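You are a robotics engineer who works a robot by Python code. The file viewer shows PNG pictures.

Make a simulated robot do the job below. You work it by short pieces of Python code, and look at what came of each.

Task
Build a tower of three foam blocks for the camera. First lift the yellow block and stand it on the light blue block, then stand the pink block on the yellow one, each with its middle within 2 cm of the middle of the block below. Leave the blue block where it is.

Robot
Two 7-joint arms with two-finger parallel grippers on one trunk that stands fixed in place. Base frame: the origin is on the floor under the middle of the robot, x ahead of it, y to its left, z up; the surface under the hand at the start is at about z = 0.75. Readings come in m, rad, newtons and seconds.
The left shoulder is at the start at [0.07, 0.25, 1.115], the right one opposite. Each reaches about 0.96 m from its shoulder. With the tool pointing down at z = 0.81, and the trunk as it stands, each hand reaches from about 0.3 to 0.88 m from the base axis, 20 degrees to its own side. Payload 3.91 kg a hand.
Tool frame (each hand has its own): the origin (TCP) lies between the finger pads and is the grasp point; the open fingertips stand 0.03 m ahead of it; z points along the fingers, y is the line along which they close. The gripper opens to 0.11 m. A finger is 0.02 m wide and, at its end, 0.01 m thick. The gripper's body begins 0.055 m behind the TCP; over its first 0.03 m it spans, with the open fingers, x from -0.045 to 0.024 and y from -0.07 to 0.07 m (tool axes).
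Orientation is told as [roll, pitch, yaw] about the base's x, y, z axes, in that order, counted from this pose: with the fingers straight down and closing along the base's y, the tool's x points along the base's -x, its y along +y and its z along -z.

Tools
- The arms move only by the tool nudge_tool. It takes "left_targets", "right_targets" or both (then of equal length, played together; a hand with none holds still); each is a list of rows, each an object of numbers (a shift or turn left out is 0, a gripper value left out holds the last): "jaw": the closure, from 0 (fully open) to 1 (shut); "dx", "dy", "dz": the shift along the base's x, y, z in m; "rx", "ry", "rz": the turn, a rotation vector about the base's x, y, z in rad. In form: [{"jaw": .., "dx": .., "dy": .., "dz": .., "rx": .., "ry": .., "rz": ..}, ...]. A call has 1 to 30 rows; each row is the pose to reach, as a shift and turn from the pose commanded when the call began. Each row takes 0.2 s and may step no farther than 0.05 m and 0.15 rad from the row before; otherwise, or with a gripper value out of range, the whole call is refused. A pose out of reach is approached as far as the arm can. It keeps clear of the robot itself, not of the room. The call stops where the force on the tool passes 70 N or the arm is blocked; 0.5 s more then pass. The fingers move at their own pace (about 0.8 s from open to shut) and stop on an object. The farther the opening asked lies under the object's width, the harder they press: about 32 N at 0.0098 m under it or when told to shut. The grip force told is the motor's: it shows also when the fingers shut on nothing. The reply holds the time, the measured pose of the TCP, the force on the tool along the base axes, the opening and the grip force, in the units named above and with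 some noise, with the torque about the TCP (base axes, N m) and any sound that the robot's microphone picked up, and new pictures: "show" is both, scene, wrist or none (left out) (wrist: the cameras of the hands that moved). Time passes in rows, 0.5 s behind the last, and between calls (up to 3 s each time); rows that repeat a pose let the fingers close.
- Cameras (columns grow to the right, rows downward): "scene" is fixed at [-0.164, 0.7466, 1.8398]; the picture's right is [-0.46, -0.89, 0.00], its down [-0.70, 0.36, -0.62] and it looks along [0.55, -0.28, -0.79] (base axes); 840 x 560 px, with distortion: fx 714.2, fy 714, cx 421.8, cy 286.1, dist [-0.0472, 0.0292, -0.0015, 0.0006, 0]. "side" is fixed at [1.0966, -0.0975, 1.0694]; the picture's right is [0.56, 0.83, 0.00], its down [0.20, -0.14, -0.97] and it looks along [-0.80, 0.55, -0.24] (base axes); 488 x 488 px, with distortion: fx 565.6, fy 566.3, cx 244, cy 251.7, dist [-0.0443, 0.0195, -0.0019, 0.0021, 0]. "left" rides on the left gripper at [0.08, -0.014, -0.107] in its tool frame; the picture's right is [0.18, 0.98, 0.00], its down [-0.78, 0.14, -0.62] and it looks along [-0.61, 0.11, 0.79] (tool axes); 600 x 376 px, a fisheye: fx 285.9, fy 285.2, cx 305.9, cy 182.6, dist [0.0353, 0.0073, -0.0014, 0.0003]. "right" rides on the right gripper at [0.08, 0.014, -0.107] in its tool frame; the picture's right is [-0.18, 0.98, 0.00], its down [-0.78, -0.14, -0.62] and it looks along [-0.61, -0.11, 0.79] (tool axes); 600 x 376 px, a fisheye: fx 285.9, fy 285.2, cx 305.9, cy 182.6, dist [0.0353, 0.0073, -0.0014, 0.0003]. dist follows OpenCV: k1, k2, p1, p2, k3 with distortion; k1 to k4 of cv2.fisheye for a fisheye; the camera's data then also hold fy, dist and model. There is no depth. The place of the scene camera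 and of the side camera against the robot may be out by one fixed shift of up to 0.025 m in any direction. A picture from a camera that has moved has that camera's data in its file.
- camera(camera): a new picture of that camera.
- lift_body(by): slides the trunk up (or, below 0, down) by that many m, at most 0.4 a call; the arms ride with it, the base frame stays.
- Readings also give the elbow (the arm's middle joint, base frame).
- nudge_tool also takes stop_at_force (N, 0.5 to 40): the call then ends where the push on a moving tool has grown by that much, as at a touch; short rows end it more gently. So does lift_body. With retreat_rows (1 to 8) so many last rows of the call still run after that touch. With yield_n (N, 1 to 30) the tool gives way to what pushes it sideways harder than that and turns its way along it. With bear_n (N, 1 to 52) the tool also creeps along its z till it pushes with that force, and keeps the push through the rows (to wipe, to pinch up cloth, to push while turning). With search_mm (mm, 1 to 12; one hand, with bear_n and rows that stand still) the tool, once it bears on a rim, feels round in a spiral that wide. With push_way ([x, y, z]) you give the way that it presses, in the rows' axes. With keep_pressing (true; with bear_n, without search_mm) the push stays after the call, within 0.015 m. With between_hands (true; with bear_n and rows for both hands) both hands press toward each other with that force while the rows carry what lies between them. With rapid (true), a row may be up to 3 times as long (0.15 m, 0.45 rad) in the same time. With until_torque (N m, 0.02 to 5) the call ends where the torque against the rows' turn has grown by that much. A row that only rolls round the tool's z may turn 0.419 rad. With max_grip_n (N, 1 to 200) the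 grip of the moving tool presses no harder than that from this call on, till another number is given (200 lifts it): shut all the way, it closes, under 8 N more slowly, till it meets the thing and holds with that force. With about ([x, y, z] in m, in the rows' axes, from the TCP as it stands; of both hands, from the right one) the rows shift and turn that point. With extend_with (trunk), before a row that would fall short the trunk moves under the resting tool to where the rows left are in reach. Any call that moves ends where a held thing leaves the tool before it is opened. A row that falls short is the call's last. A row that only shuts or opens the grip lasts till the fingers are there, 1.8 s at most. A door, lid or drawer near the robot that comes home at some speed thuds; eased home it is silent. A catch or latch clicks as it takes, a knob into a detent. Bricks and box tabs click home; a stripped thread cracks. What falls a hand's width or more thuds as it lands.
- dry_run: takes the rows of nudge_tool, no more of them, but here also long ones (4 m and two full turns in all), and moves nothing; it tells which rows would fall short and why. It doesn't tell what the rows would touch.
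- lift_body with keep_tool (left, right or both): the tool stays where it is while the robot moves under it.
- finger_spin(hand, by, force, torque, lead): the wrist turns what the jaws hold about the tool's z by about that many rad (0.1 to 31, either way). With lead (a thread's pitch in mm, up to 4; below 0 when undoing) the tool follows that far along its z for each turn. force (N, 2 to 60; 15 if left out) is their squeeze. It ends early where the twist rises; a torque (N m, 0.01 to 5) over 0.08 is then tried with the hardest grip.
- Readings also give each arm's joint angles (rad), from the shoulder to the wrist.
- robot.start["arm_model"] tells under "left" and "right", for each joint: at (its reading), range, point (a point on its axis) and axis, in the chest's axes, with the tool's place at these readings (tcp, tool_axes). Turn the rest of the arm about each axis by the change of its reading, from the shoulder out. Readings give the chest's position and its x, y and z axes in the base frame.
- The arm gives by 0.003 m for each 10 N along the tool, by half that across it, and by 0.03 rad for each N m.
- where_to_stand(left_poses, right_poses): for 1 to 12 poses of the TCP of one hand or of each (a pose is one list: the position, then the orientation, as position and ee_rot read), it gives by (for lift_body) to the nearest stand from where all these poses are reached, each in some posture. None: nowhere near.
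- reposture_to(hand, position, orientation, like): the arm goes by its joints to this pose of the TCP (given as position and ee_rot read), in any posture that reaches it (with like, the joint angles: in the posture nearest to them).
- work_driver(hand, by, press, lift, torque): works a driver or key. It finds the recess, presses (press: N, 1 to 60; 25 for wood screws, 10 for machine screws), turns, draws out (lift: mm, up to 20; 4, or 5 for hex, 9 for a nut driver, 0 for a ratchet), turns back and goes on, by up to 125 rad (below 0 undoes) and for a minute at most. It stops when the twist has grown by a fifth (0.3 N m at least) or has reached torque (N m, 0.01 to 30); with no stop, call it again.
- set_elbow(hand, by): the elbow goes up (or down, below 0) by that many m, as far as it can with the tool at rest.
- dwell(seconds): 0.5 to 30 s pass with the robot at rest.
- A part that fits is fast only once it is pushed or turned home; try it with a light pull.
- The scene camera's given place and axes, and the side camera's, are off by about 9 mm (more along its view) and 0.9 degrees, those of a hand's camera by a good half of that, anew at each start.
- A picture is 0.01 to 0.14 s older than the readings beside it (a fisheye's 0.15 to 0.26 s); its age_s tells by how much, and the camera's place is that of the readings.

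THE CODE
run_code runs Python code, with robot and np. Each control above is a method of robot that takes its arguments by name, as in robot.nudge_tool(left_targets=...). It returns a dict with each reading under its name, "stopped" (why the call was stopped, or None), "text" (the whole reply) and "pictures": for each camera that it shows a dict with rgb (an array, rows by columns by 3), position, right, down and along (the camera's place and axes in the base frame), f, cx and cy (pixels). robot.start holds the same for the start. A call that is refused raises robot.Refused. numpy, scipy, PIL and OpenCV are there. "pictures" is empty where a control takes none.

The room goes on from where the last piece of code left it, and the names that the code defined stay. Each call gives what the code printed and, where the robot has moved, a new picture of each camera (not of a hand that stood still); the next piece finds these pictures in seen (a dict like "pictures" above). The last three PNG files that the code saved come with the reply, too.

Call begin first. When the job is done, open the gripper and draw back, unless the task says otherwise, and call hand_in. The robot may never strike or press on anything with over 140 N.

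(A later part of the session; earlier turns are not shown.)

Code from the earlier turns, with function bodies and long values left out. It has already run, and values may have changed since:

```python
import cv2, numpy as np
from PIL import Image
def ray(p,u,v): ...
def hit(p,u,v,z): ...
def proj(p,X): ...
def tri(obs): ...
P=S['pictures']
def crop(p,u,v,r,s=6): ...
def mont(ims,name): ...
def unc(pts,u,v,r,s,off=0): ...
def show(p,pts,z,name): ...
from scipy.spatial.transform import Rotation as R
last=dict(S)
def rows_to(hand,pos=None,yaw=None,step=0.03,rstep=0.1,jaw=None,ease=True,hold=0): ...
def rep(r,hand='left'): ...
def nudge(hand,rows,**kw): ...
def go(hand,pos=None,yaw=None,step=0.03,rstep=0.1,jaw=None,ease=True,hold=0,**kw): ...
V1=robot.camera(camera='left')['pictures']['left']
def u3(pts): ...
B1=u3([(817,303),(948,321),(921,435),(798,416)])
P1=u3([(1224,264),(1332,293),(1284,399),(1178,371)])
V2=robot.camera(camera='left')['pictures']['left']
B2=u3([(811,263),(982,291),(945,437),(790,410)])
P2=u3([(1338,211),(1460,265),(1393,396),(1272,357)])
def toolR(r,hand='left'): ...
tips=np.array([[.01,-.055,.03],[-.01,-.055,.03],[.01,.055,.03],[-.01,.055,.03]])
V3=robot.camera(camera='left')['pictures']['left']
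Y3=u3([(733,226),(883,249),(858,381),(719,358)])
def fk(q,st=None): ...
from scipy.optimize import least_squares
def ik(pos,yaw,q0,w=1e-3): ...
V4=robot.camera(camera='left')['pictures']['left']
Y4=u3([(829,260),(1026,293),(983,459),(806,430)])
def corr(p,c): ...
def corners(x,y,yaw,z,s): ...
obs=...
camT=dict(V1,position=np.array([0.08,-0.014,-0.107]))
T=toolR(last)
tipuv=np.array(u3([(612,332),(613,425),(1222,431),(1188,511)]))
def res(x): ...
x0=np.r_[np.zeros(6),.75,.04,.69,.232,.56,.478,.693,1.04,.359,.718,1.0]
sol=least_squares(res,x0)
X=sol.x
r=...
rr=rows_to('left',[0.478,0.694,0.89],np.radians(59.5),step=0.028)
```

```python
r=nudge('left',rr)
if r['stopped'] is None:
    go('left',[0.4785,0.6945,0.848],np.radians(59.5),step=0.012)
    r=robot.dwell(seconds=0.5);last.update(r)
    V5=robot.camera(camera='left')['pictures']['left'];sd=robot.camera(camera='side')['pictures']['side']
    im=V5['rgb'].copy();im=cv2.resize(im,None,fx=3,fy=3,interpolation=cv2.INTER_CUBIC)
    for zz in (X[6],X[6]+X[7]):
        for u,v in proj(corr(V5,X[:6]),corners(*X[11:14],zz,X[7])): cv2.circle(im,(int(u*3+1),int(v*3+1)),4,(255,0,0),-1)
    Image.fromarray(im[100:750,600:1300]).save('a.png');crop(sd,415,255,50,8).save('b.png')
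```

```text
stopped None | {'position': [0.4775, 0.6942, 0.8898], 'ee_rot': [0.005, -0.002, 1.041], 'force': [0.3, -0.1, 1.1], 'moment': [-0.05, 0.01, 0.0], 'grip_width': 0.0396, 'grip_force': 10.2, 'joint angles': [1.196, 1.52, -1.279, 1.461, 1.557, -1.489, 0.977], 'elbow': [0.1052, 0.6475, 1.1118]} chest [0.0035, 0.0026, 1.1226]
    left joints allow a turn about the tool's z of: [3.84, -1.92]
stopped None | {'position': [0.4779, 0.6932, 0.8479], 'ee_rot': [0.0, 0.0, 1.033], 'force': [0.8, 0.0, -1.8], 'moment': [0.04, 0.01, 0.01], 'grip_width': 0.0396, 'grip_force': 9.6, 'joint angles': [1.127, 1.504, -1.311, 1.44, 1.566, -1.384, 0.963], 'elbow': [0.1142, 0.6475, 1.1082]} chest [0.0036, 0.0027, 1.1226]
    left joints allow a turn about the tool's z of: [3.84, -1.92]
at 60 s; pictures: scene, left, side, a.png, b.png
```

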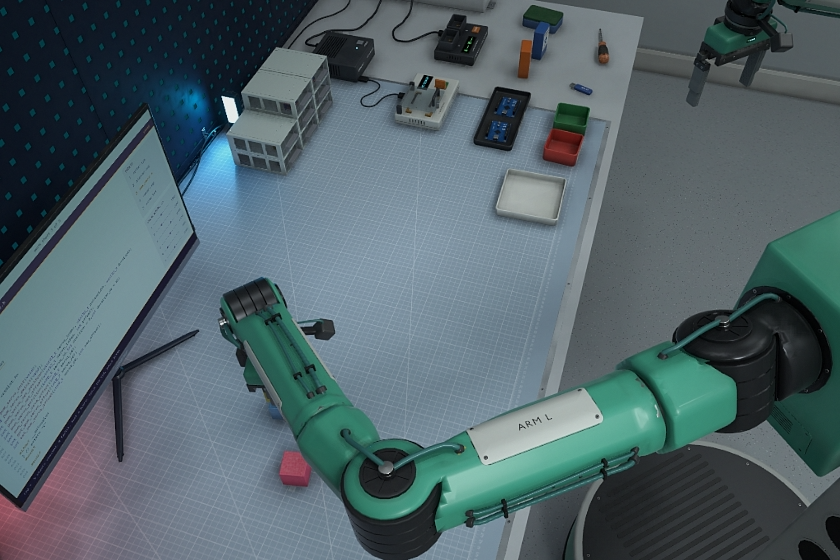

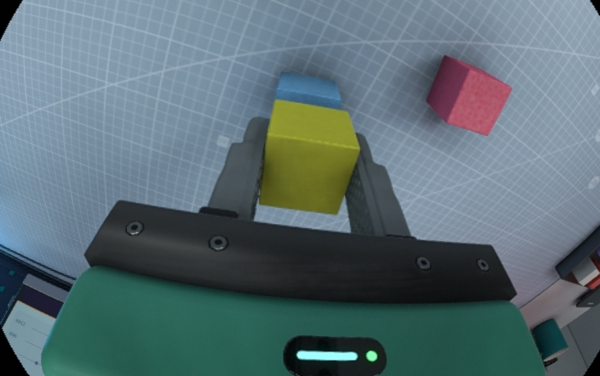

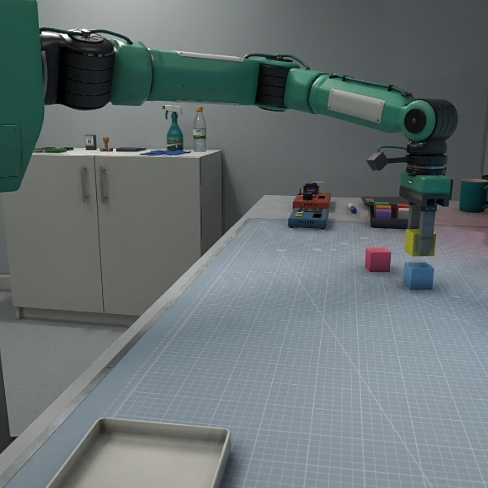

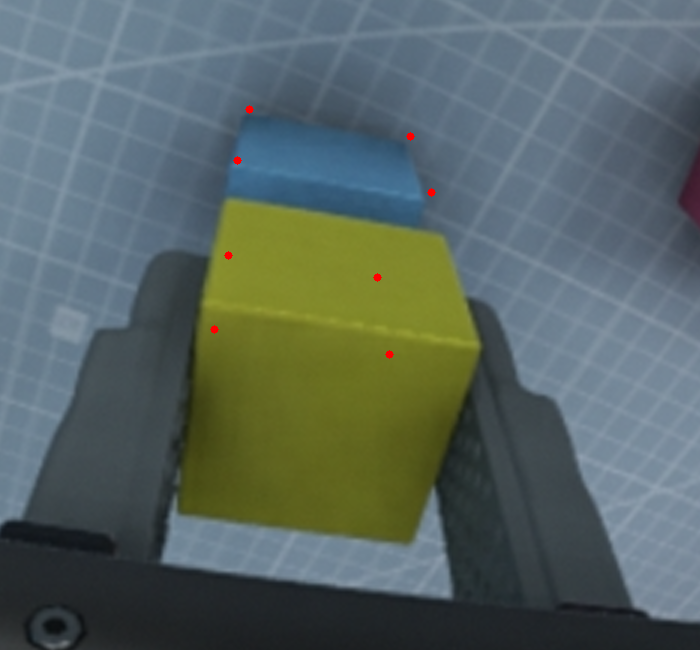

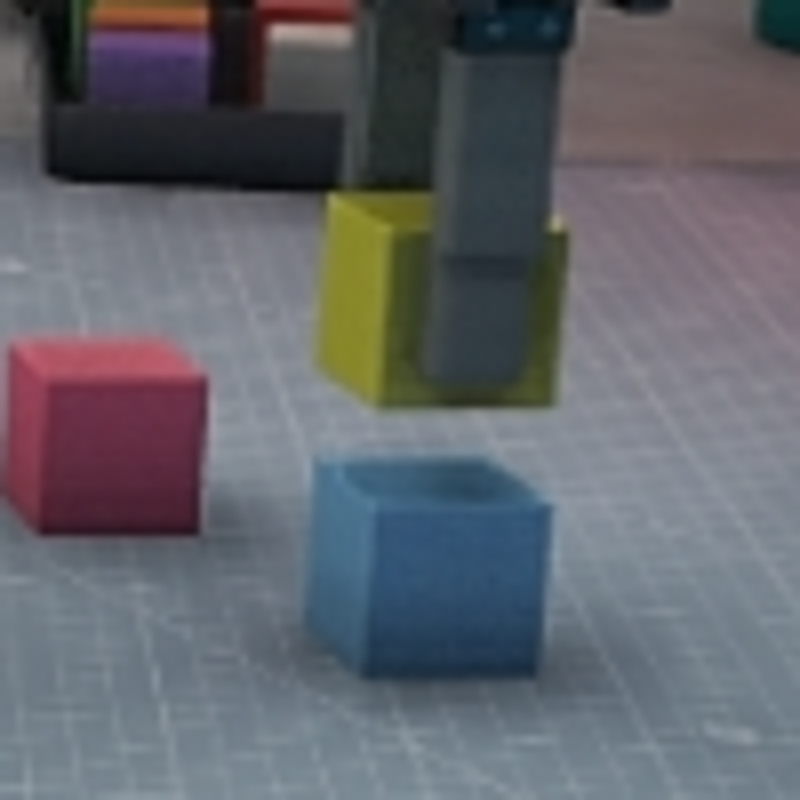

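```python
go('left',[0.4800,0.6942,0.834],np.radians(59.5),step=0.006)
rows=[{'dz':-0.001*i} for i in range(1,12)]
r=nudge('left',rows,stop_at_force=3)
r=robot.dwell(seconds=0.6);last.update(r);rep(r)
crop(robot.camera(camera='side')['pictures']['side'],415,255,50,8).save('b.png')
```

```text
stopped None | {'position': [0.4813, 0.6933, 0.8329], 'ee_rot': [-0.005, -0.003, 1.042], 'force': [-0.3, -0.7, -0.8], 'moment': [0.03, -0.03, 0.0], 'grip_width': 0.0396, 'grip_force': 10.0, 'joint angles': [1.105, 1.491, -1.318, 1.426, 1.564, -1.349, 0.974], 'elbow': [0.1178, 0.646, 1.1088]} chest [0.0035, 0.0026, 1.1226]
    left joints allow a turn about the tool's z of: [3.84, -1.92]
stopped stopped in row 9 (left hand): the force on the tool changed by as much as was asked; the commanded pose now lies on the row's line, as far along as the tool got | {'position': [0.4805, 0.6929, 0.828], 'ee_rot': [-0.001, -0.002, 1.044], 'force': [-0.4, -0.3, 1.9], 'moment': [0.0, 0.02, 0.0], 'grip_width': 0.0396, 'grip_force': 9.6, 'joint angles': [1.094, 1.485, -1.318, 1.422, 1.56, -1.34, 0.977], 'elbow': [0.1206, 0.6473, 1.1014]} chest [0.0034, 0.0025, 1.1225]
    left joints allow a turn about the tool's z of: [3.84, -1.92]
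    stopped in row 9 (left hand): the force on the tool changed by as much as was asked; the commanded pose now lies on the row's line, as far along as the tool got
stopped None | {'position': [0.4803, 0.6931, 0.828], 'ee_rot': [-0.002, -0.002, 1.043], 'force': [1.2, 0.4, 1.0], 'mean force': [0.14, -0.15, 1.56], 'moment': [-0.02, 0.01, 0.04], 'grip_width': 0.0396, 'grip_force': 10.2, 'joint angles': [1.094, 1.487, -1.318, 1.422, 1.564, -1.339, 0.974], 'elbow': [0.1152, 0.649, 1.1031]} chest [0.0035, 0.0024, 1.1226]
at 66 s; pictures: scene, left, side, b.png
```

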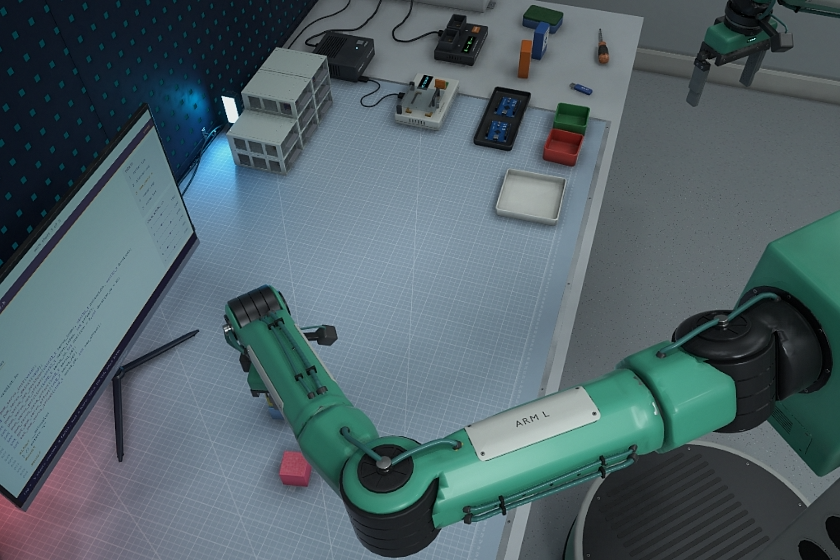

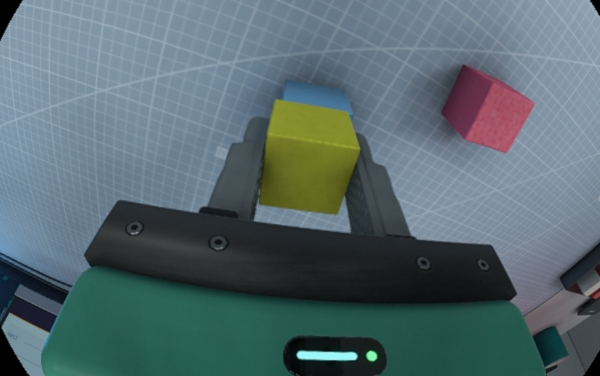

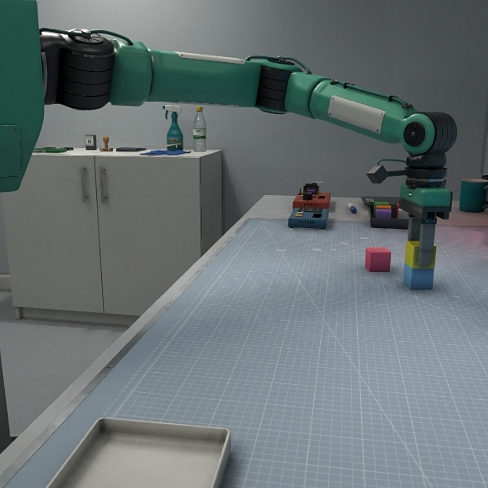

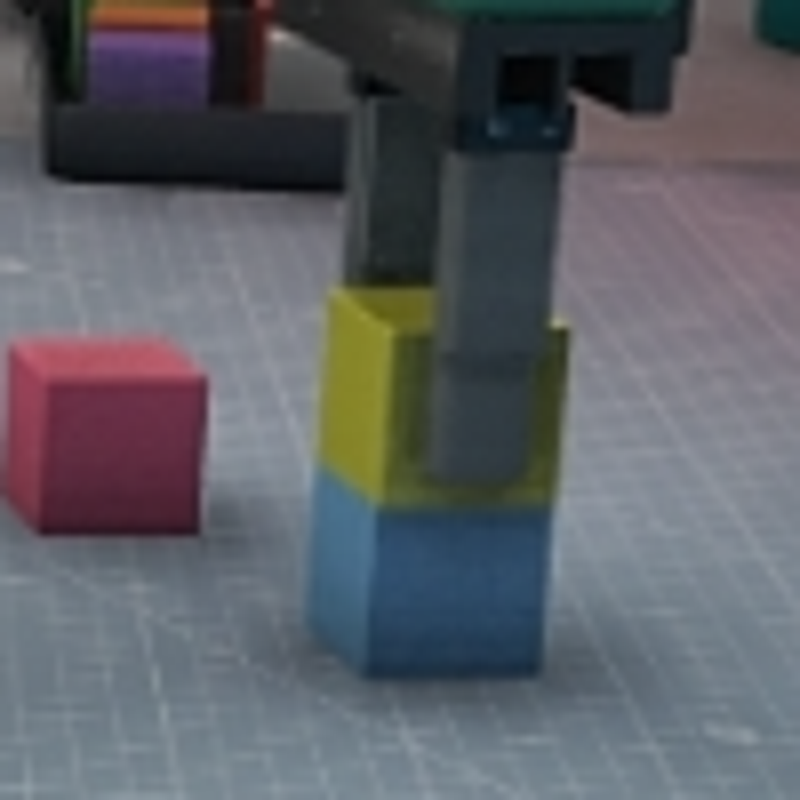

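```python
pY=np.array(last['left_position'])
nudge('left',[{'jaw':j} for j in (0.62,0.58,0.5,0.4,0.3,0.3)])
go('left',[pY[0],pY[1],0.91],None,step=0.015)
rr=rows_to('left',[0.362,0.719,0.90],np.radians(57.5),step=0.02)
dr=robot.dry_run(left_targets=rr+[dict(rr[-1],dz=rr[-1]['dz']-0.115)])['text'];print(dr)
if 'every row' in dr:
    nudge('left',rr)
    r=robot.dwell(seconds=0.5);last.update(r)
    V6=robot.camera(camera='left')['pictures']['left']
    Image.fromarray(V6['rgb']).resize((1800,1128),Image.BICUBIC).save('a.png')
```

```text
stopped None | {'position': [0.4802, 0.6929, 0.8277], 'ee_rot': [-0.009, -0.006, 1.041], 'force': [-0.1, 0.4, -0.1], 'mean force': [0.05, 0.13, 0.3], 'moment': [0.01, 0.03, -0.03], 'grip_width': 0.077, 'grip_force': 0.1, 'joint angles': [1.091, 1.491, -1.318, 1.428, 1.566, -1.33, 0.974], 'elbow': [0.1177, 0.6445, 1.1037]} chest [0.0035, 0.0026, 1.1226]
    left joints allow a turn about the tool's z of: [3.84, -1.92]
stopped None | {'position': [0.4805, 0.6943, 0.9094], 'ee_rot': [-0.009, -0.006, 1.041], 'force': [-0.2, -0.8, 0.6], 'moment': [-0.01, 0.0, 0.0], 'grip_width': 0.077, 'grip_force': 0.0, 'joint angles': [1.178, 1.522, -1.211, 1.461, 1.555, -1.524, 0.977], 'elbow': [0.109, 0.6499, 1.1157]} chest [0.0035, 0.0027, 1.1226]
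    left joints allow a turn about the tool's z of: [3.84, -1.92]
every row is in reach
stopped None | {'position': [0.3623, 0.7177, 0.8994], 'ee_rot': [0.003, 0.004, 1.002], 'force': [-0.5, -0.3, 0.8], 'moment': [-0.01, 0.01, 0.0], 'grip_width': 0.077, 'grip_force': 0.0, 'joint angles': [1.119, 1.812, -1.309, 1.656, 1.662, -1.384, 0.853], 'elbow': [0.0028, 0.6435, 1.1588]} chest [0.0034, 0.0012, 1.1217]
    left joints allow a turn about the tool's z of: [3.84, -2.094]
at 73 s; pictures: scene, left, side, a.png
```

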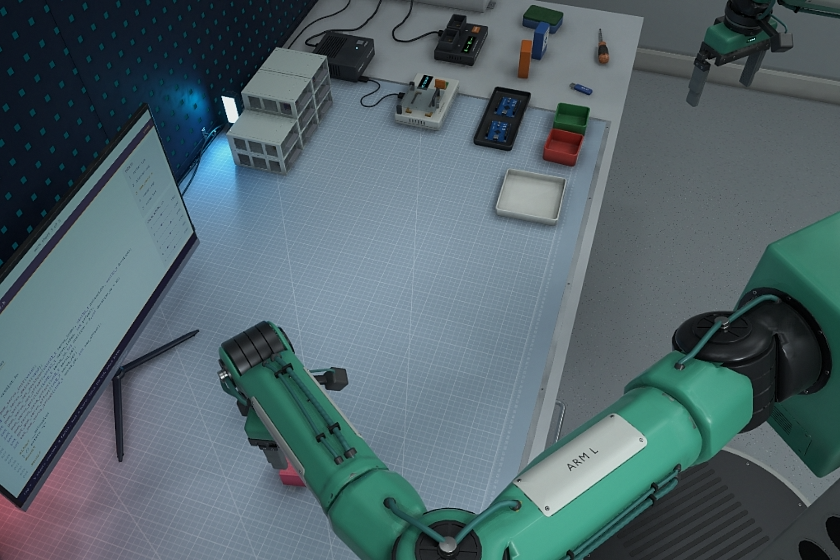

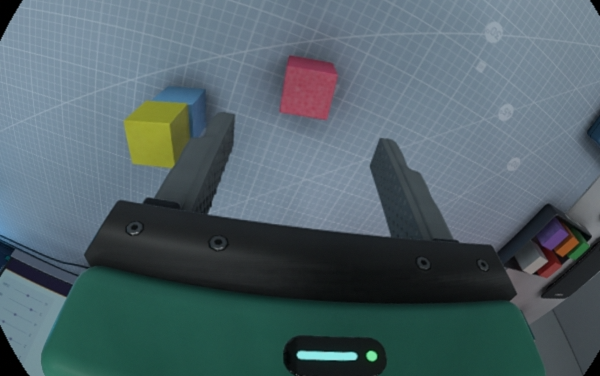

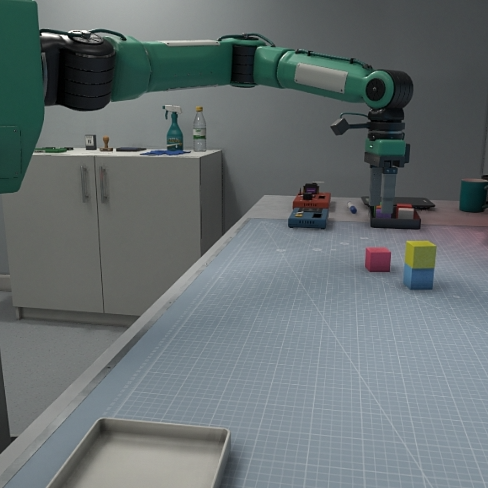

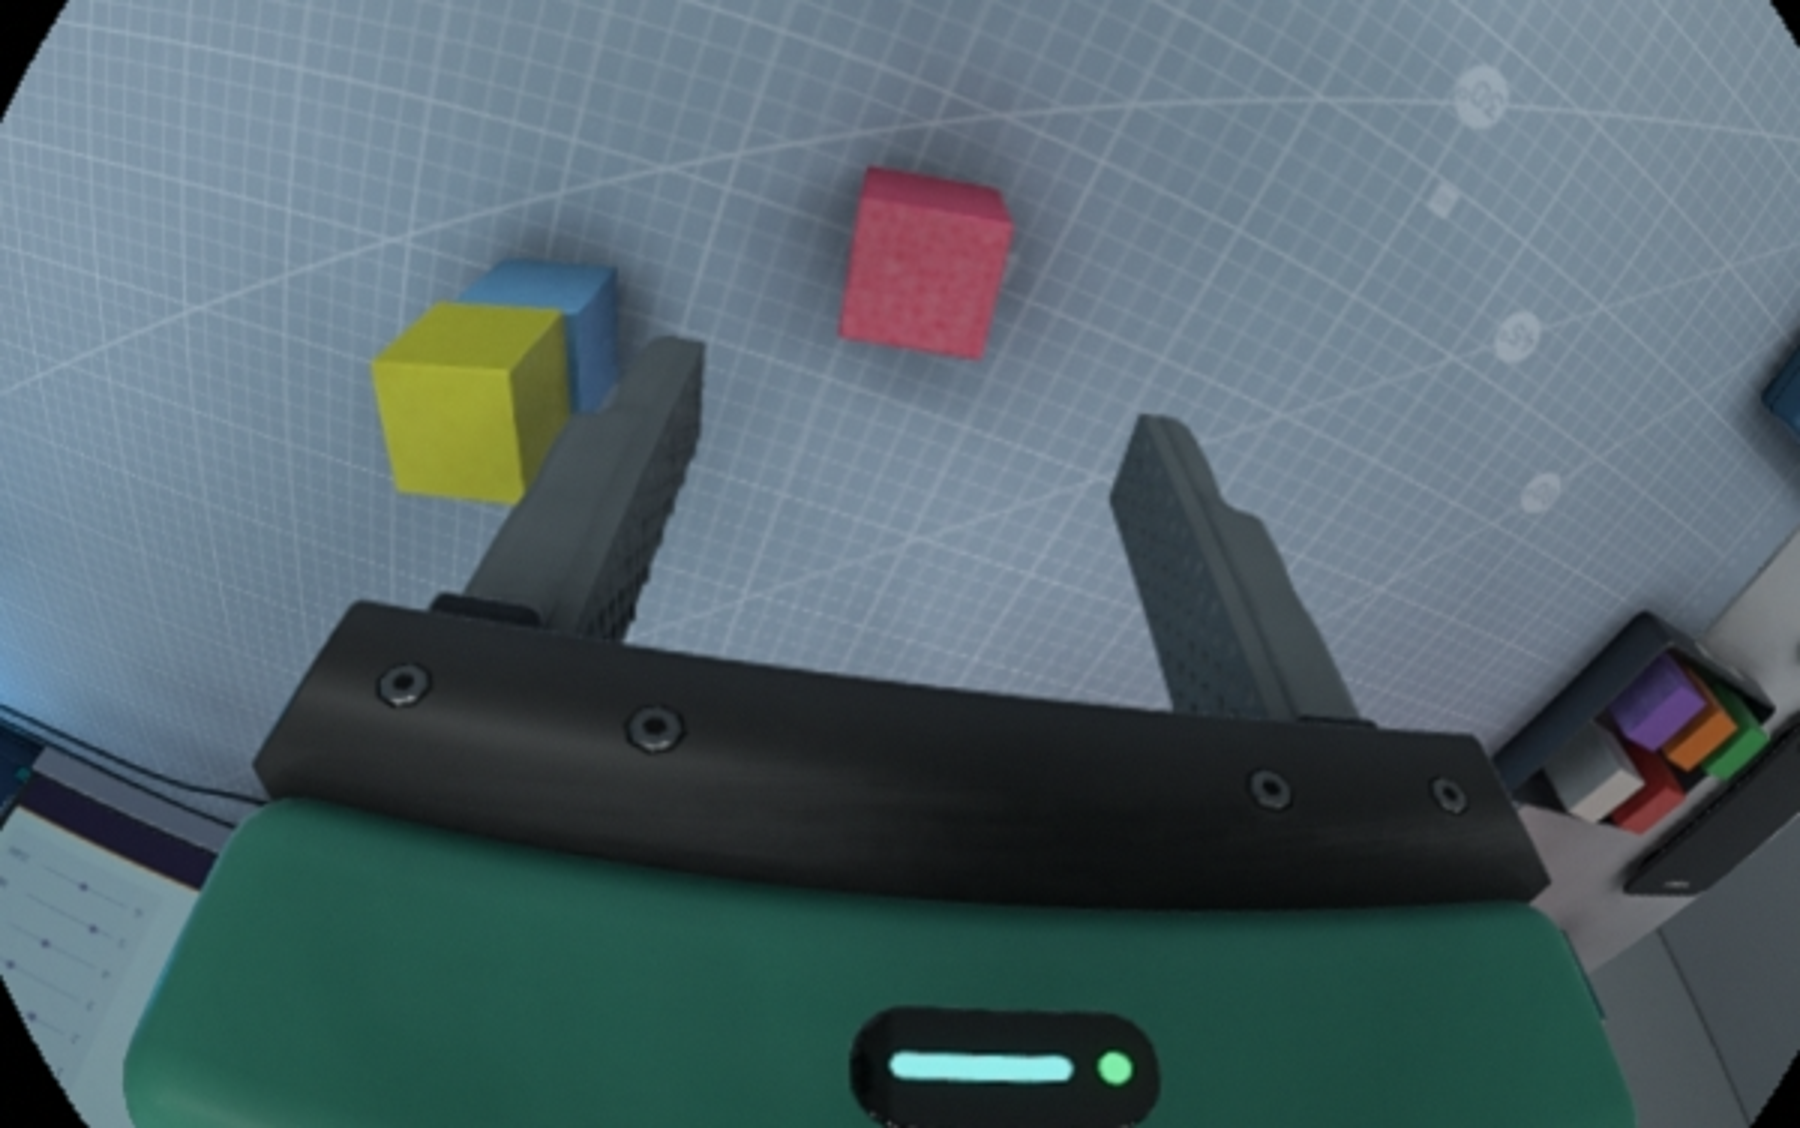

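```python
c6=corr(V6,X[:6])
P6=u3([(861,202),(1015,224),(982,360),(839,337)]);Y6=u3([(373,362),(510,369),(522,506),(397,491)])
show(c6,P6,.7915,'P');show(c6,Y6,.8315,'Y')
pc=np.mean([hit(c6,u,v,.7915) for u,v in P6],0)
assert np.linalg.norm(pc[:2]-[.362,.719])<.007
t=(pc[:2]+[.3623,.7194])/2
go('left',[t[0],t[1],0.84],np.radians(57.5),step=0.015)
r=go('left',[t[0],t[1],0.788],np.radians(57.5),step=0.012,stop_at_force=6)
if r['stopped'] is None:
    r=nudge('left',[{'jaw':1.0}]*6,max_grip_n=12)
```

```text
P [0.3614 0.72   0.7915] [0.0389 0.0391 0.0391 0.0377] [59.4 57.5 57.4 57.2]
Y [0.4793 0.6926 0.8315] [0.0379 0.0396 0.0373 0.0385] [60.5 57.3 58.8 58. ]
stopped None | {'position': [0.3622, 0.7204, 0.8408], 'ee_rot': [0.003, 0.004, 1.002], 'force': [-0.1, 0.1, -0.2], 'moment': [-0.02, 0.0, -0.01], 'grip_width': 0.077, 'grip_force': 0.0, 'joint angles': [1.058, 1.775, -1.403, 1.627, 1.658, -1.232, 0.848], 'elbow': [0.0177, 0.6471, 1.1552]} chest [0.0034, 0.0013, 1.1217]
    left joints allow a turn about the tool's z of: [3.84, -2.094]
stopped None | {'position': [0.3611, 0.7186, 0.7882], 'ee_rot': [0.003, -0.003, 1.002], 'force': [0.5, -0.8, 0.4], 'moment': [0.01, -0.02, 0.0], 'grip_width': 0.077, 'grip_force': 0.1, 'joint angles': [0.998, 1.728, -1.473, 1.593, 1.648, -1.098, 0.857], 'elbow': [0.036, 0.6496, 1.1484]} chest [0.0036, 0.0013, 1.1217]
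    left joints allow a turn about the tool's z of: [3.84, -2.094]
stopped None | {'position': [0.3614, 0.7186, 0.7883], 'ee_rot': [0.001, -0.003, 1.002], 'force': [0.6, 0.0, 1.1], 'mean force': [-0.13, -0.03, 0.5], 'moment': [0.0, -0.02, -0.06], 'grip_width': 0.0397, 'grip_force': 9.3, 'joint angles': [0.995, 1.728, -1.471, 1.593, 1.649, -1.094, 0.857], 'elbow': [0.036, 0.6496, 1.1484]} chest [0.0035, 0.0011, 1.1217]
    left joints allow a turn about the tool's z of: [3.84, -2.094]
at 81 s; pictures: scene, left, side
```

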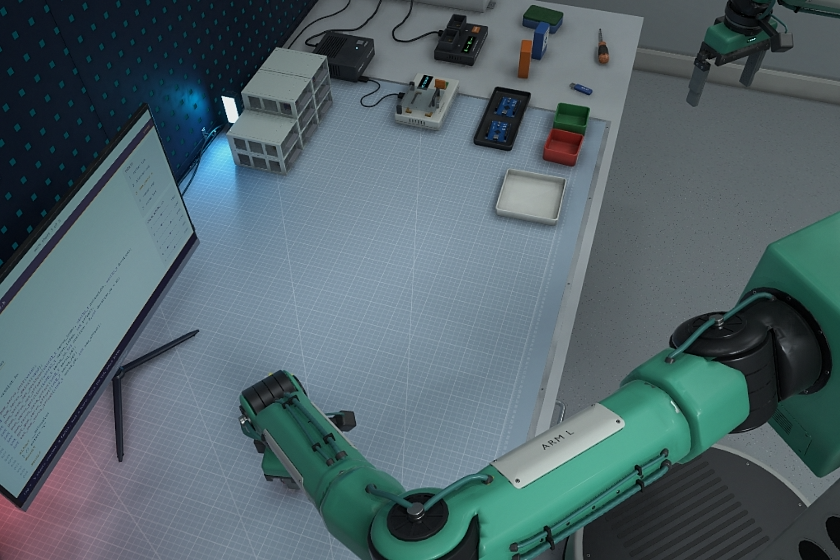

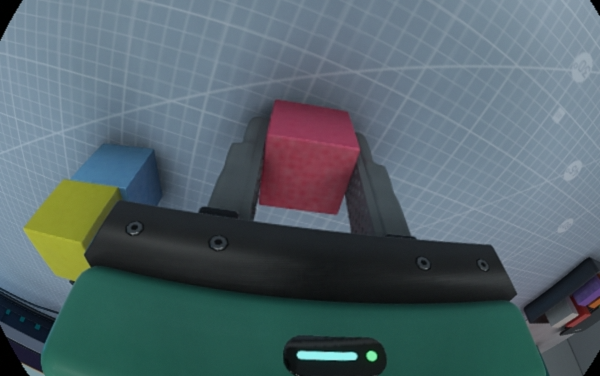

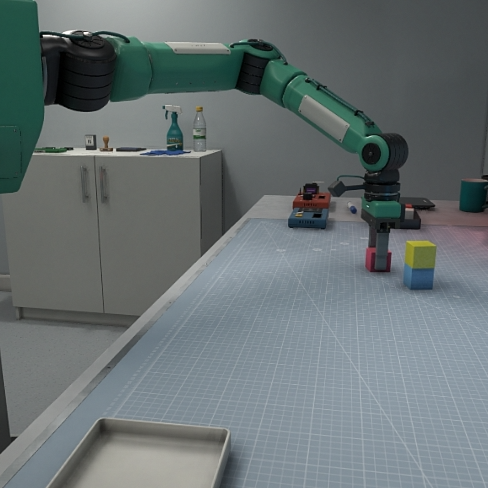

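```python
r=go('left',[0.3614,0.7186,0.915],np.radians(57.5),step=0.02)
assert r['stopped'] is None and r['left_grip_width']>0.035
r=go('left',[0.4790,0.6935,0.915],np.radians(59.5),step=0.018)
assert r['stopped'] is None
go('left',[0.4790,0.6935,0.883],np.radians(59.5),step=0.01)
r=robot.dwell(seconds=0.5);last.update(r)
V7=robot.camera(camera='left')['pictures']['left']
crop(V7,310,140,100,4).save('a.png');crop(robot.camera(camera='side')['pictures']['side'],420,245,50,8).save('b.png')
```

```text
stopped None | {'position': [0.3628, 0.7185, 0.9141], 'ee_rot': [0.001, -0.003, 1.002], 'force': [0.0, 0.7, -0.3], 'moment': [0.04, -0.03, -0.04], 'grip_width': 0.0397, 'grip_force': 9.6, 'joint angles': [1.136, 1.819, -1.295, 1.66, 1.658, -1.412, 0.853], 'elbow': [-0.0009, 0.6423, 1.1627]} chest [0.0019, 0.0011, 1.124]
    left joints allow a turn about the tool's z of: [3.84, -2.094]
stopped None | {'position': [0.4789, 0.6934, 0.916], 'ee_rot': [-0.002, -0.001, 1.046], 'force': [-0.2, -0.7, -0.4], 'moment': [0.02, 0.02, 0.0], 'grip_width': 0.0397, 'grip_force': 9.4, 'joint angles': [1.152, 1.525, -1.169, 1.463, 1.555, -1.545, 0.981], 'elbow': [0.1073, 0.6478, 1.1178]} chest [0.0033, 0.0011, 1.1229]
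    left joints allow a turn about the tool's z of: [3.84, -1.92]
stopped None | {'position': [0.4785, 0.6942, 0.8824], 'ee_rot': [-0.004, 0.002, 1.038], 'force': [0.5, 0.4, 0.2], 'moment': [0.01, 0.02, -0.01], 'grip_width': 0.0397, 'grip_force': 9.5, 'joint angles': [1.1, 1.52, -1.199, 1.456, 1.562, -1.466, 0.972], 'elbow': [0.1095, 0.6492, 1.1108]} chest [0.0033, 0.001, 1.1229]
    left joints allow a turn about the tool's z of: [3.84, -1.92]
at 88 s; pictures: scene, left, side, a.png, b.png
```

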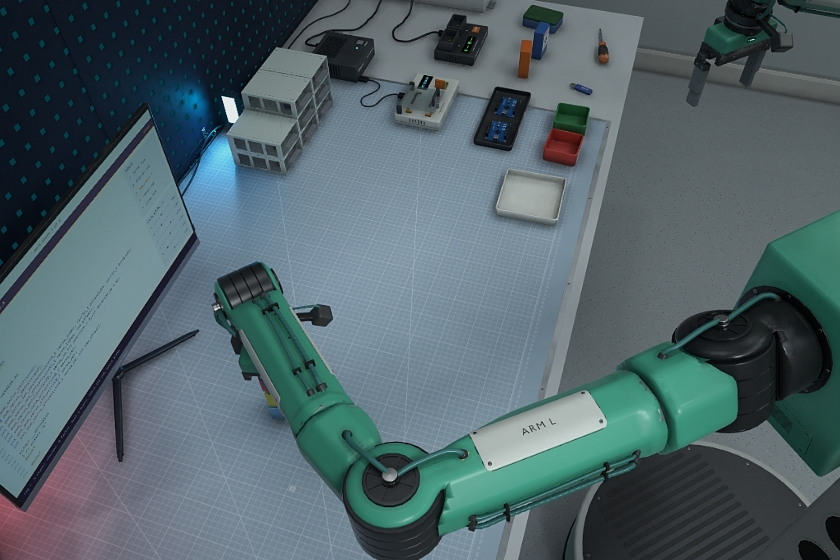

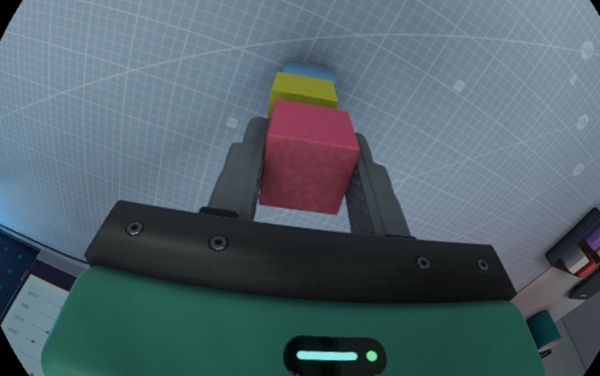

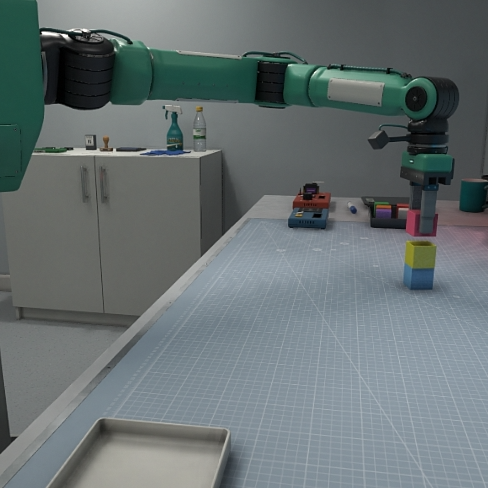

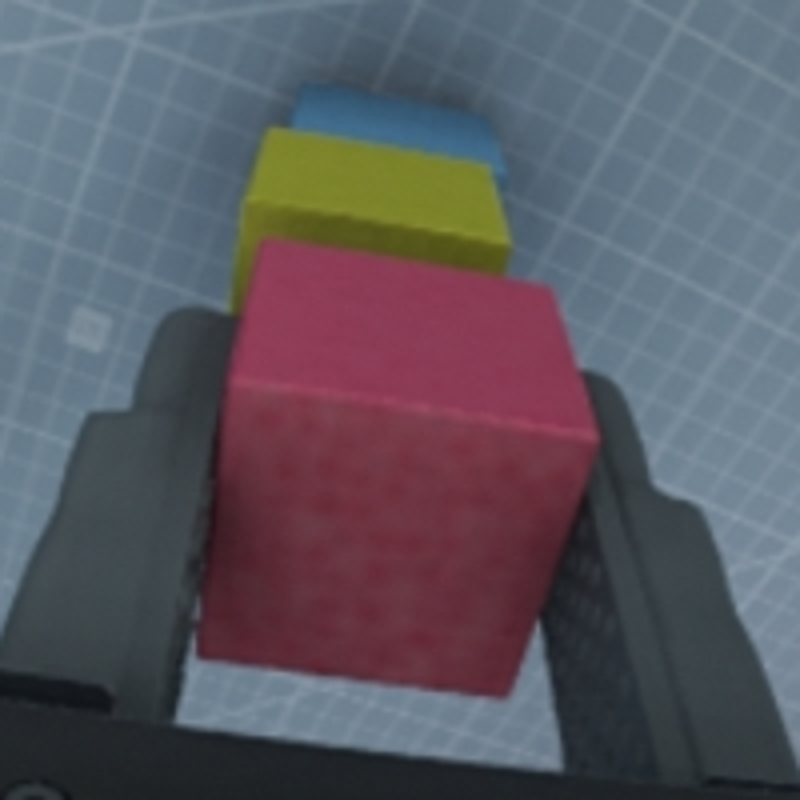

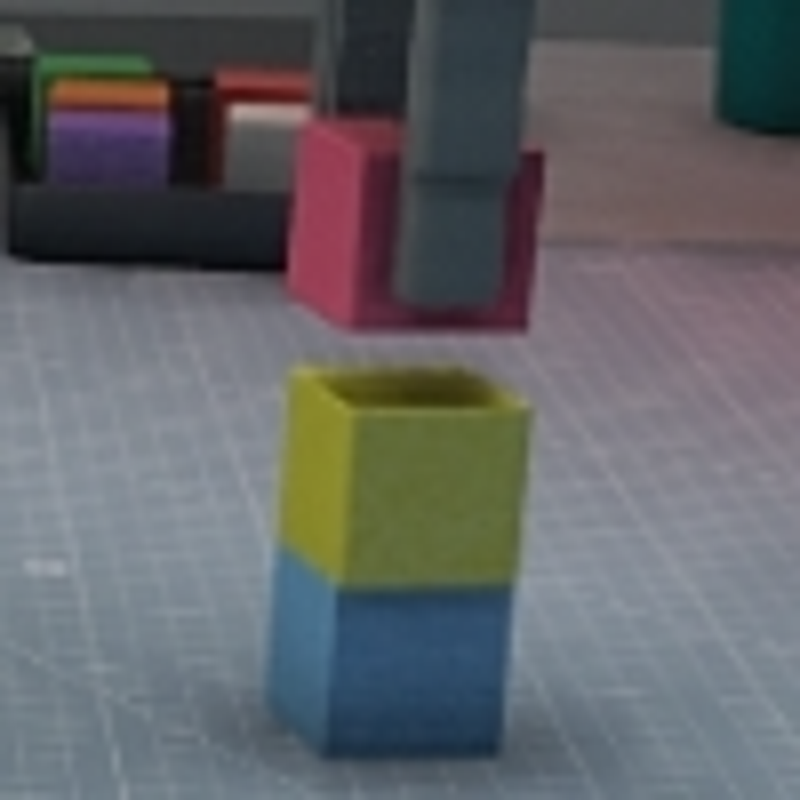

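```python
nudge('left',[{'dx':0.0005,'dy':-0.0003,'dz':-0.003},{'dx':0.001,'dy':-0.0006,'dz':-0.006},{'dx':0.001,'dy':-0.0006,'dz':-0.008}])
r=nudge('left',[{'dz':-0.001*i} for i in range(1,12)],stop_at_force=3)
r=robot.dwell(seconds=0.6);last.update(r);rep(r)
crop(robot.camera(camera='side')['pictures']['side'],420,245,50,8).save('b.png')
```

```text
stopped None | {'position': [0.4795, 0.6938, 0.8747], 'ee_rot': [-0.004, 0.002, 1.038], 'force': [0.1, 0.2, -0.7], 'moment': [0.02, 0.02, 0.01], 'grip_width': 0.0397, 'grip_force': 9.5, 'joint angles': [1.089, 1.513, -1.204, 1.449, 1.56, -1.449, 0.97], 'elbow': [0.1069, 0.6488, 1.1094]} chest [0.0033, 0.0011, 1.1229]
    left joints allow a turn about the tool's z of: [3.84, -1.92]
stopped stopped in row 10 (left hand): the force on the tool changed by as much as was asked; the commanded pose now lies on the row's line, as far along as the tool got | {'position': [0.4797, 0.6943, 0.8671], 'ee_rot': [-0.004, 0.002, 1.038], 'force': [-0.5, -0.6, 1.2], 'moment': [0.02, 0.03, 0.01], 'grip_width': 0.0397, 'grip_force': 9.0, 'joint angles': [1.079, 1.508, -1.208, 1.445, 1.559, -1.435, 0.97], 'elbow': [0.1124, 0.6486, 1.1079]} chest [0.0032, 0.001, 1.1229]
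    left joints allow a turn about the tool's z of: [3.84, -1.92]
    stopped in row 10 (left hand): the force on the tool changed by as much as was asked; the commanded pose now lies on the row's line, as far along as the tool got
stopped None | {'position': [0.4793, 0.6946, 0.867], 'ee_rot': [-0.004, 0.002, 1.038], 'force': [0.7, -0.1, 0.3], 'mean force': [0.06, 0.09, 0.73], 'moment': [0.0, -0.04, -0.01], 'grip_width': 0.0397, 'grip_force': 9.5, 'joint angles': [1.077, 1.51, -1.208, 1.445, 1.56, -1.433, 0.969], 'elbow': [0.1123, 0.6493, 1.1111]} chest [0.0033, 0.0009, 1.1229]
at 92 s; pictures: scene, left, side, b.png
```

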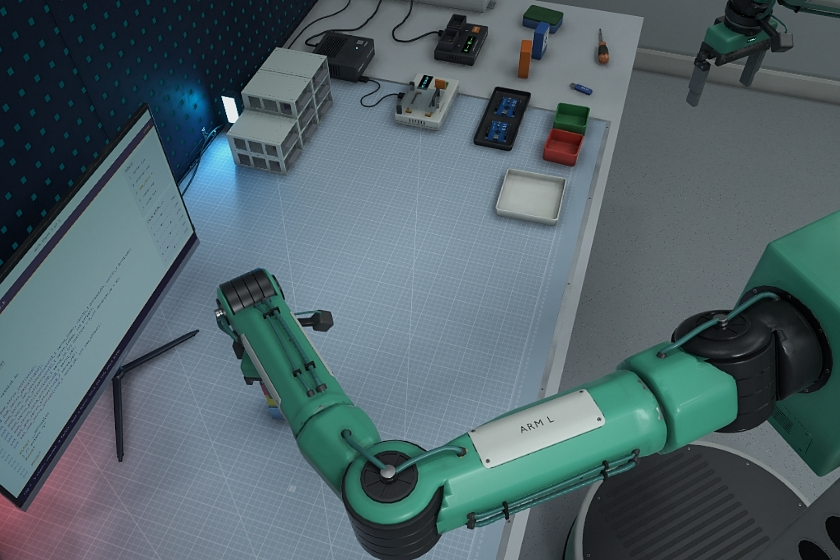

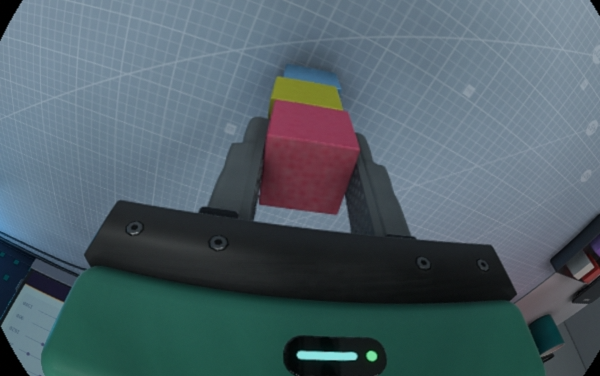

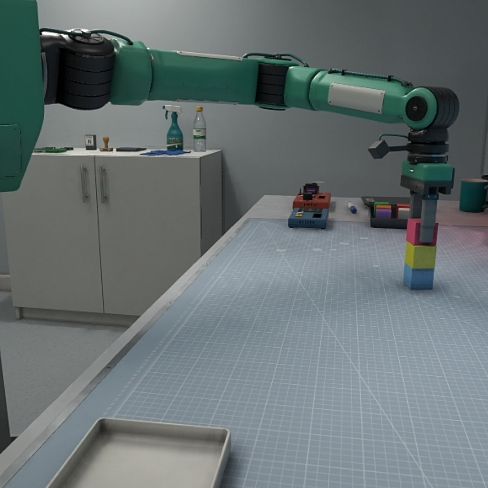

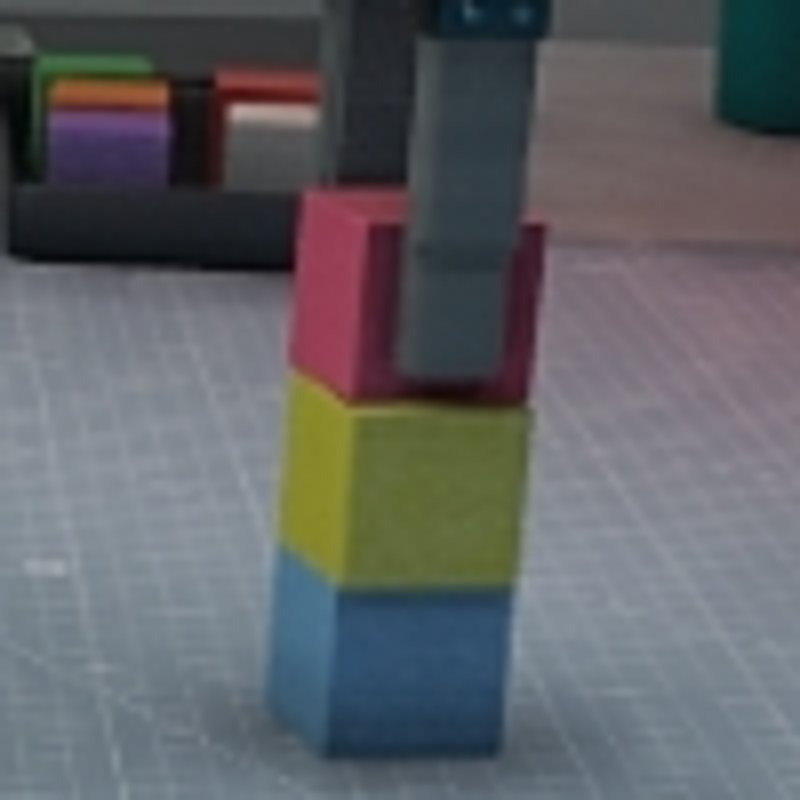

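```python
nudge('left',[{'jaw':j} for j in (0.62,0.58,0.5,0.35,0.15,0,0)])
p=last['left_position']
r=go('left',[p[0],p[1],0.99],None,step=0.015)
robot.dwell(seconds=0.5);V8=robot.camera(camera='left')['pictures']['left']
rr=rows_to('left',[0.60,0.38,1.02],np.radians(35),step=0.025)
dr=robot.dry_run(left_targets=rr)['text'];print(dr)
if 'every row' in dr: nudge('left',rr)
r=robot.dwell(seconds=3);print(r['text'])
sc=robot.camera(camera='scene')['pictures']['scene'];sd=robot.camera(camera='side')['pictures']['side']
mont([crop(sc,280,395,40,8),crop(sd,420,255,40,8),crop(V8,300,85,40,8)],'a.png')
mont([crop(P['scene'],280,395,40,8),crop(P['side'],420,255,40,8)],'b.png')
```

```text
stopped None | {'position': [0.4791, 0.6946, 0.8665], 'ee_rot': [-0.002, 0.009, 1.038], 'force': [-0.2, -0.8, 0.6], 'mean force': [-0.16, 0.06, 0.35], 'moment': [-0.02, 0.0, -0.01], 'grip_width': 0.1095, 'grip_force': 0.0, 'joint angles': [1.077, 1.506, -1.206, 1.438, 1.564, -1.44, 0.965], 'elbow': [0.1145, 0.6496, 1.106]} chest [0.0033, 0.001, 1.1229]
    left joints allow a turn about the tool's z of: [3.84, -1.92]
stopped None | {'position': [0.4796, 0.6949, 0.9901], 'ee_rot': [-0.002, 0.009, 1.038], 'force': [-0.3, -0.8, -0.6], 'moment': [0.02, -0.04, -0.02], 'grip_width': 0.1095, 'grip_force': 0.1, 'joint angles': [1.223, 1.504, -1.038, 1.443, 1.531, -1.751, 0.969], 'elbow': [0.1168, 0.6496, 1.1169]} chest [0.0033, 0.001, 1.1229]
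    left joints allow a turn about the tool's z of: [3.84, -1.92]
every row is in reach
stopped None | {'position': [0.6001, 0.3779, 1.0204], 'ee_rot': [0.001, -0.003, 0.616], 'force': [-0.4, 0.5, -0.3], 'moment': [0.02, -0.02, -0.02], 'grip_width': 0.1095, 'grip_force': 0.0, 'joint angles': [1.468, 1.0, -1.196, 1.669, 1.534, -1.861, 1.267], 'elbow': [0.2995, 0.5767, 1.1077]} chest [0.004, 0.0008, 1.1246]
    left joints allow a turn about the tool's z of: [4.189, -1.745]
t: 105.8
left_position: [0.6001, 0.378, 1.0203]
left_ee_rot: [0.001, -0.003, 0.616]
left_force: [-0.2, 0.5, -0.2]
left_mean force: [-0.09, -0.1, -0.01]
left_moment: [-0.02, -0.03, 0.01]
left_grip_width: 0.1095
left_grip_force: 0.0
left_joint angles: [1.466, 1.0, -1.196, 1.669, 1.534, -1.861, 1.267]
left_elbow: [0.2995, 0.5767, 1.1077]
right_position: [0.53, -0.1718, 1.0897]
right_ee_rot: [-0.002, 0.002, -0.001]
right_force: [-0.9, -0.5, -0.1]
right_mean force: [0.0, 0.0, -0.03]
right_moment: [0.0, 0.0, -0.01]
right_grip_width: 0.11
right_grip_force: 0.2
right_joint angles: [1.789, 0.724, -1.421, 1.88, -1.323, 1.796, -1.946]
right_elbow: [0.3743, -0.5008, 1.195]
trunk travel left (down, up): [-0.558, 0.382]
chest position: [0.0041, 0.0008, 1.1246]
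chest axes: [[1.0, 0.0, -0.0039], [0.0, 1.0, -0.0006], [0.0039, 0.0006, 1.0]]
at 106 s; pictures: scene, left, side, a.png, b.png
```

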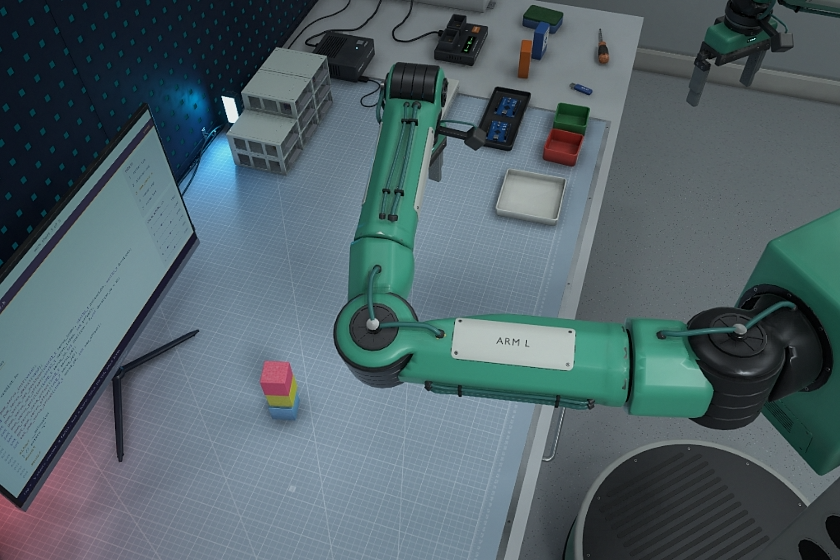

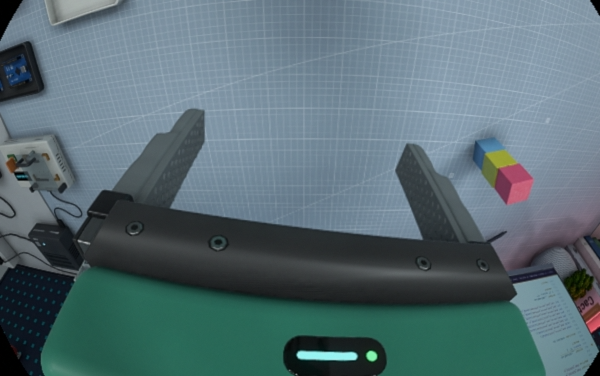

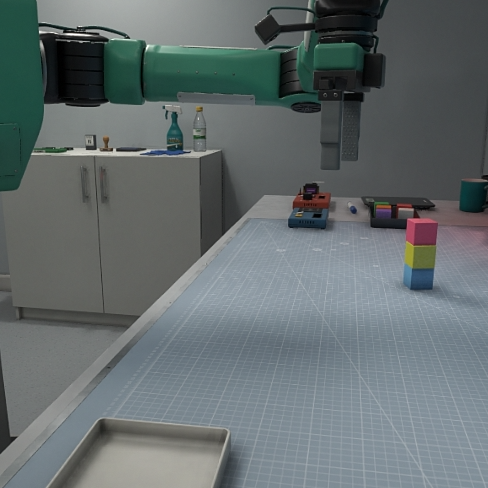

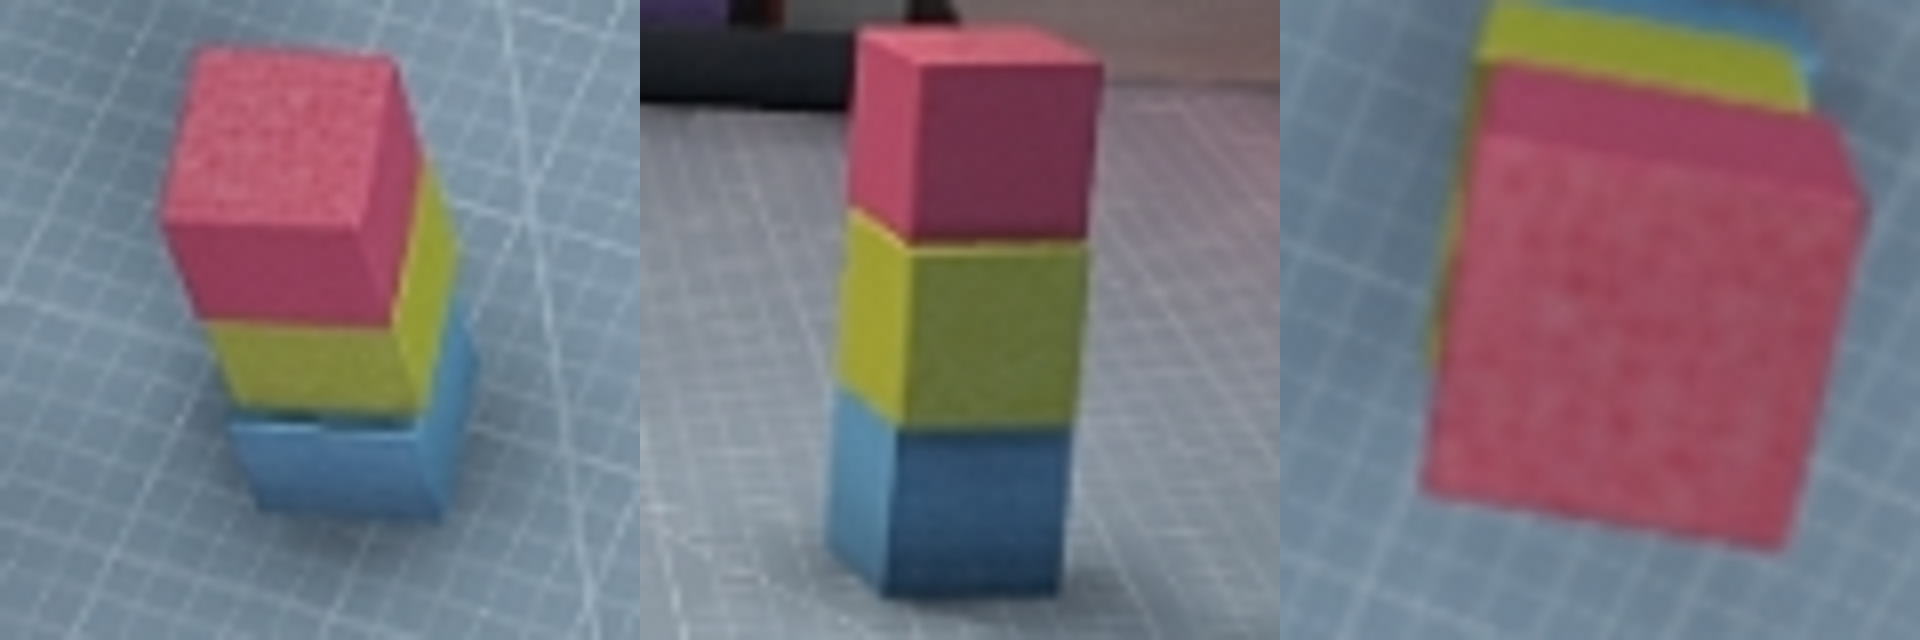

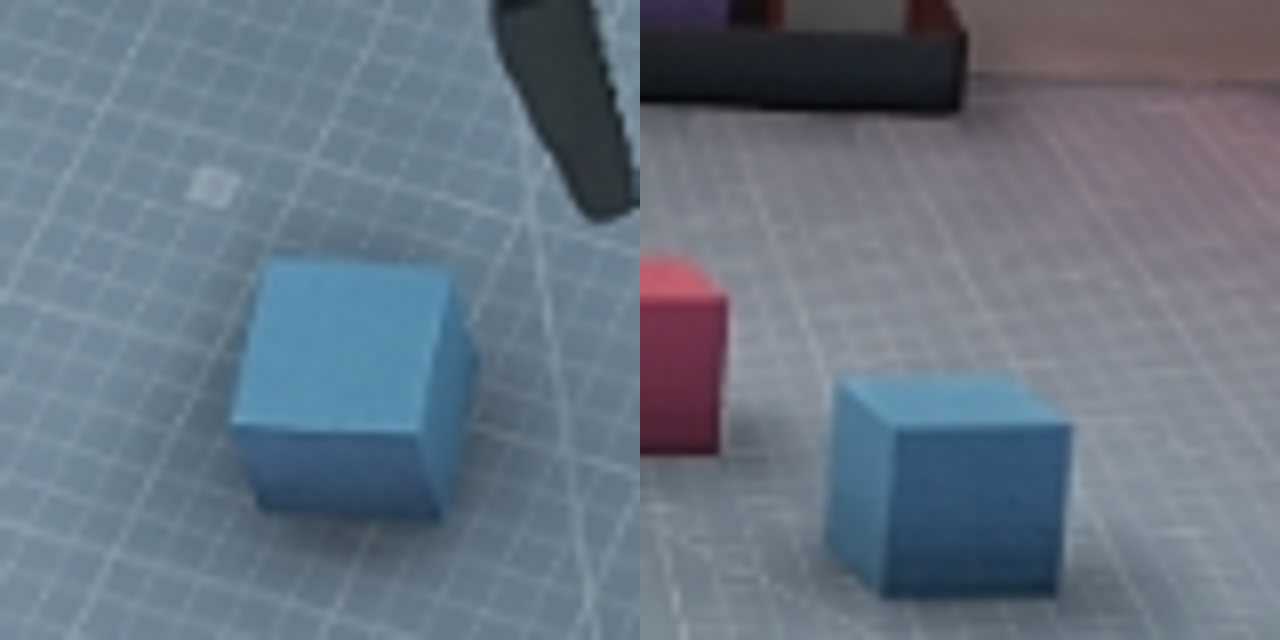

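Request:
hand_in()

```text
Handed in.
```

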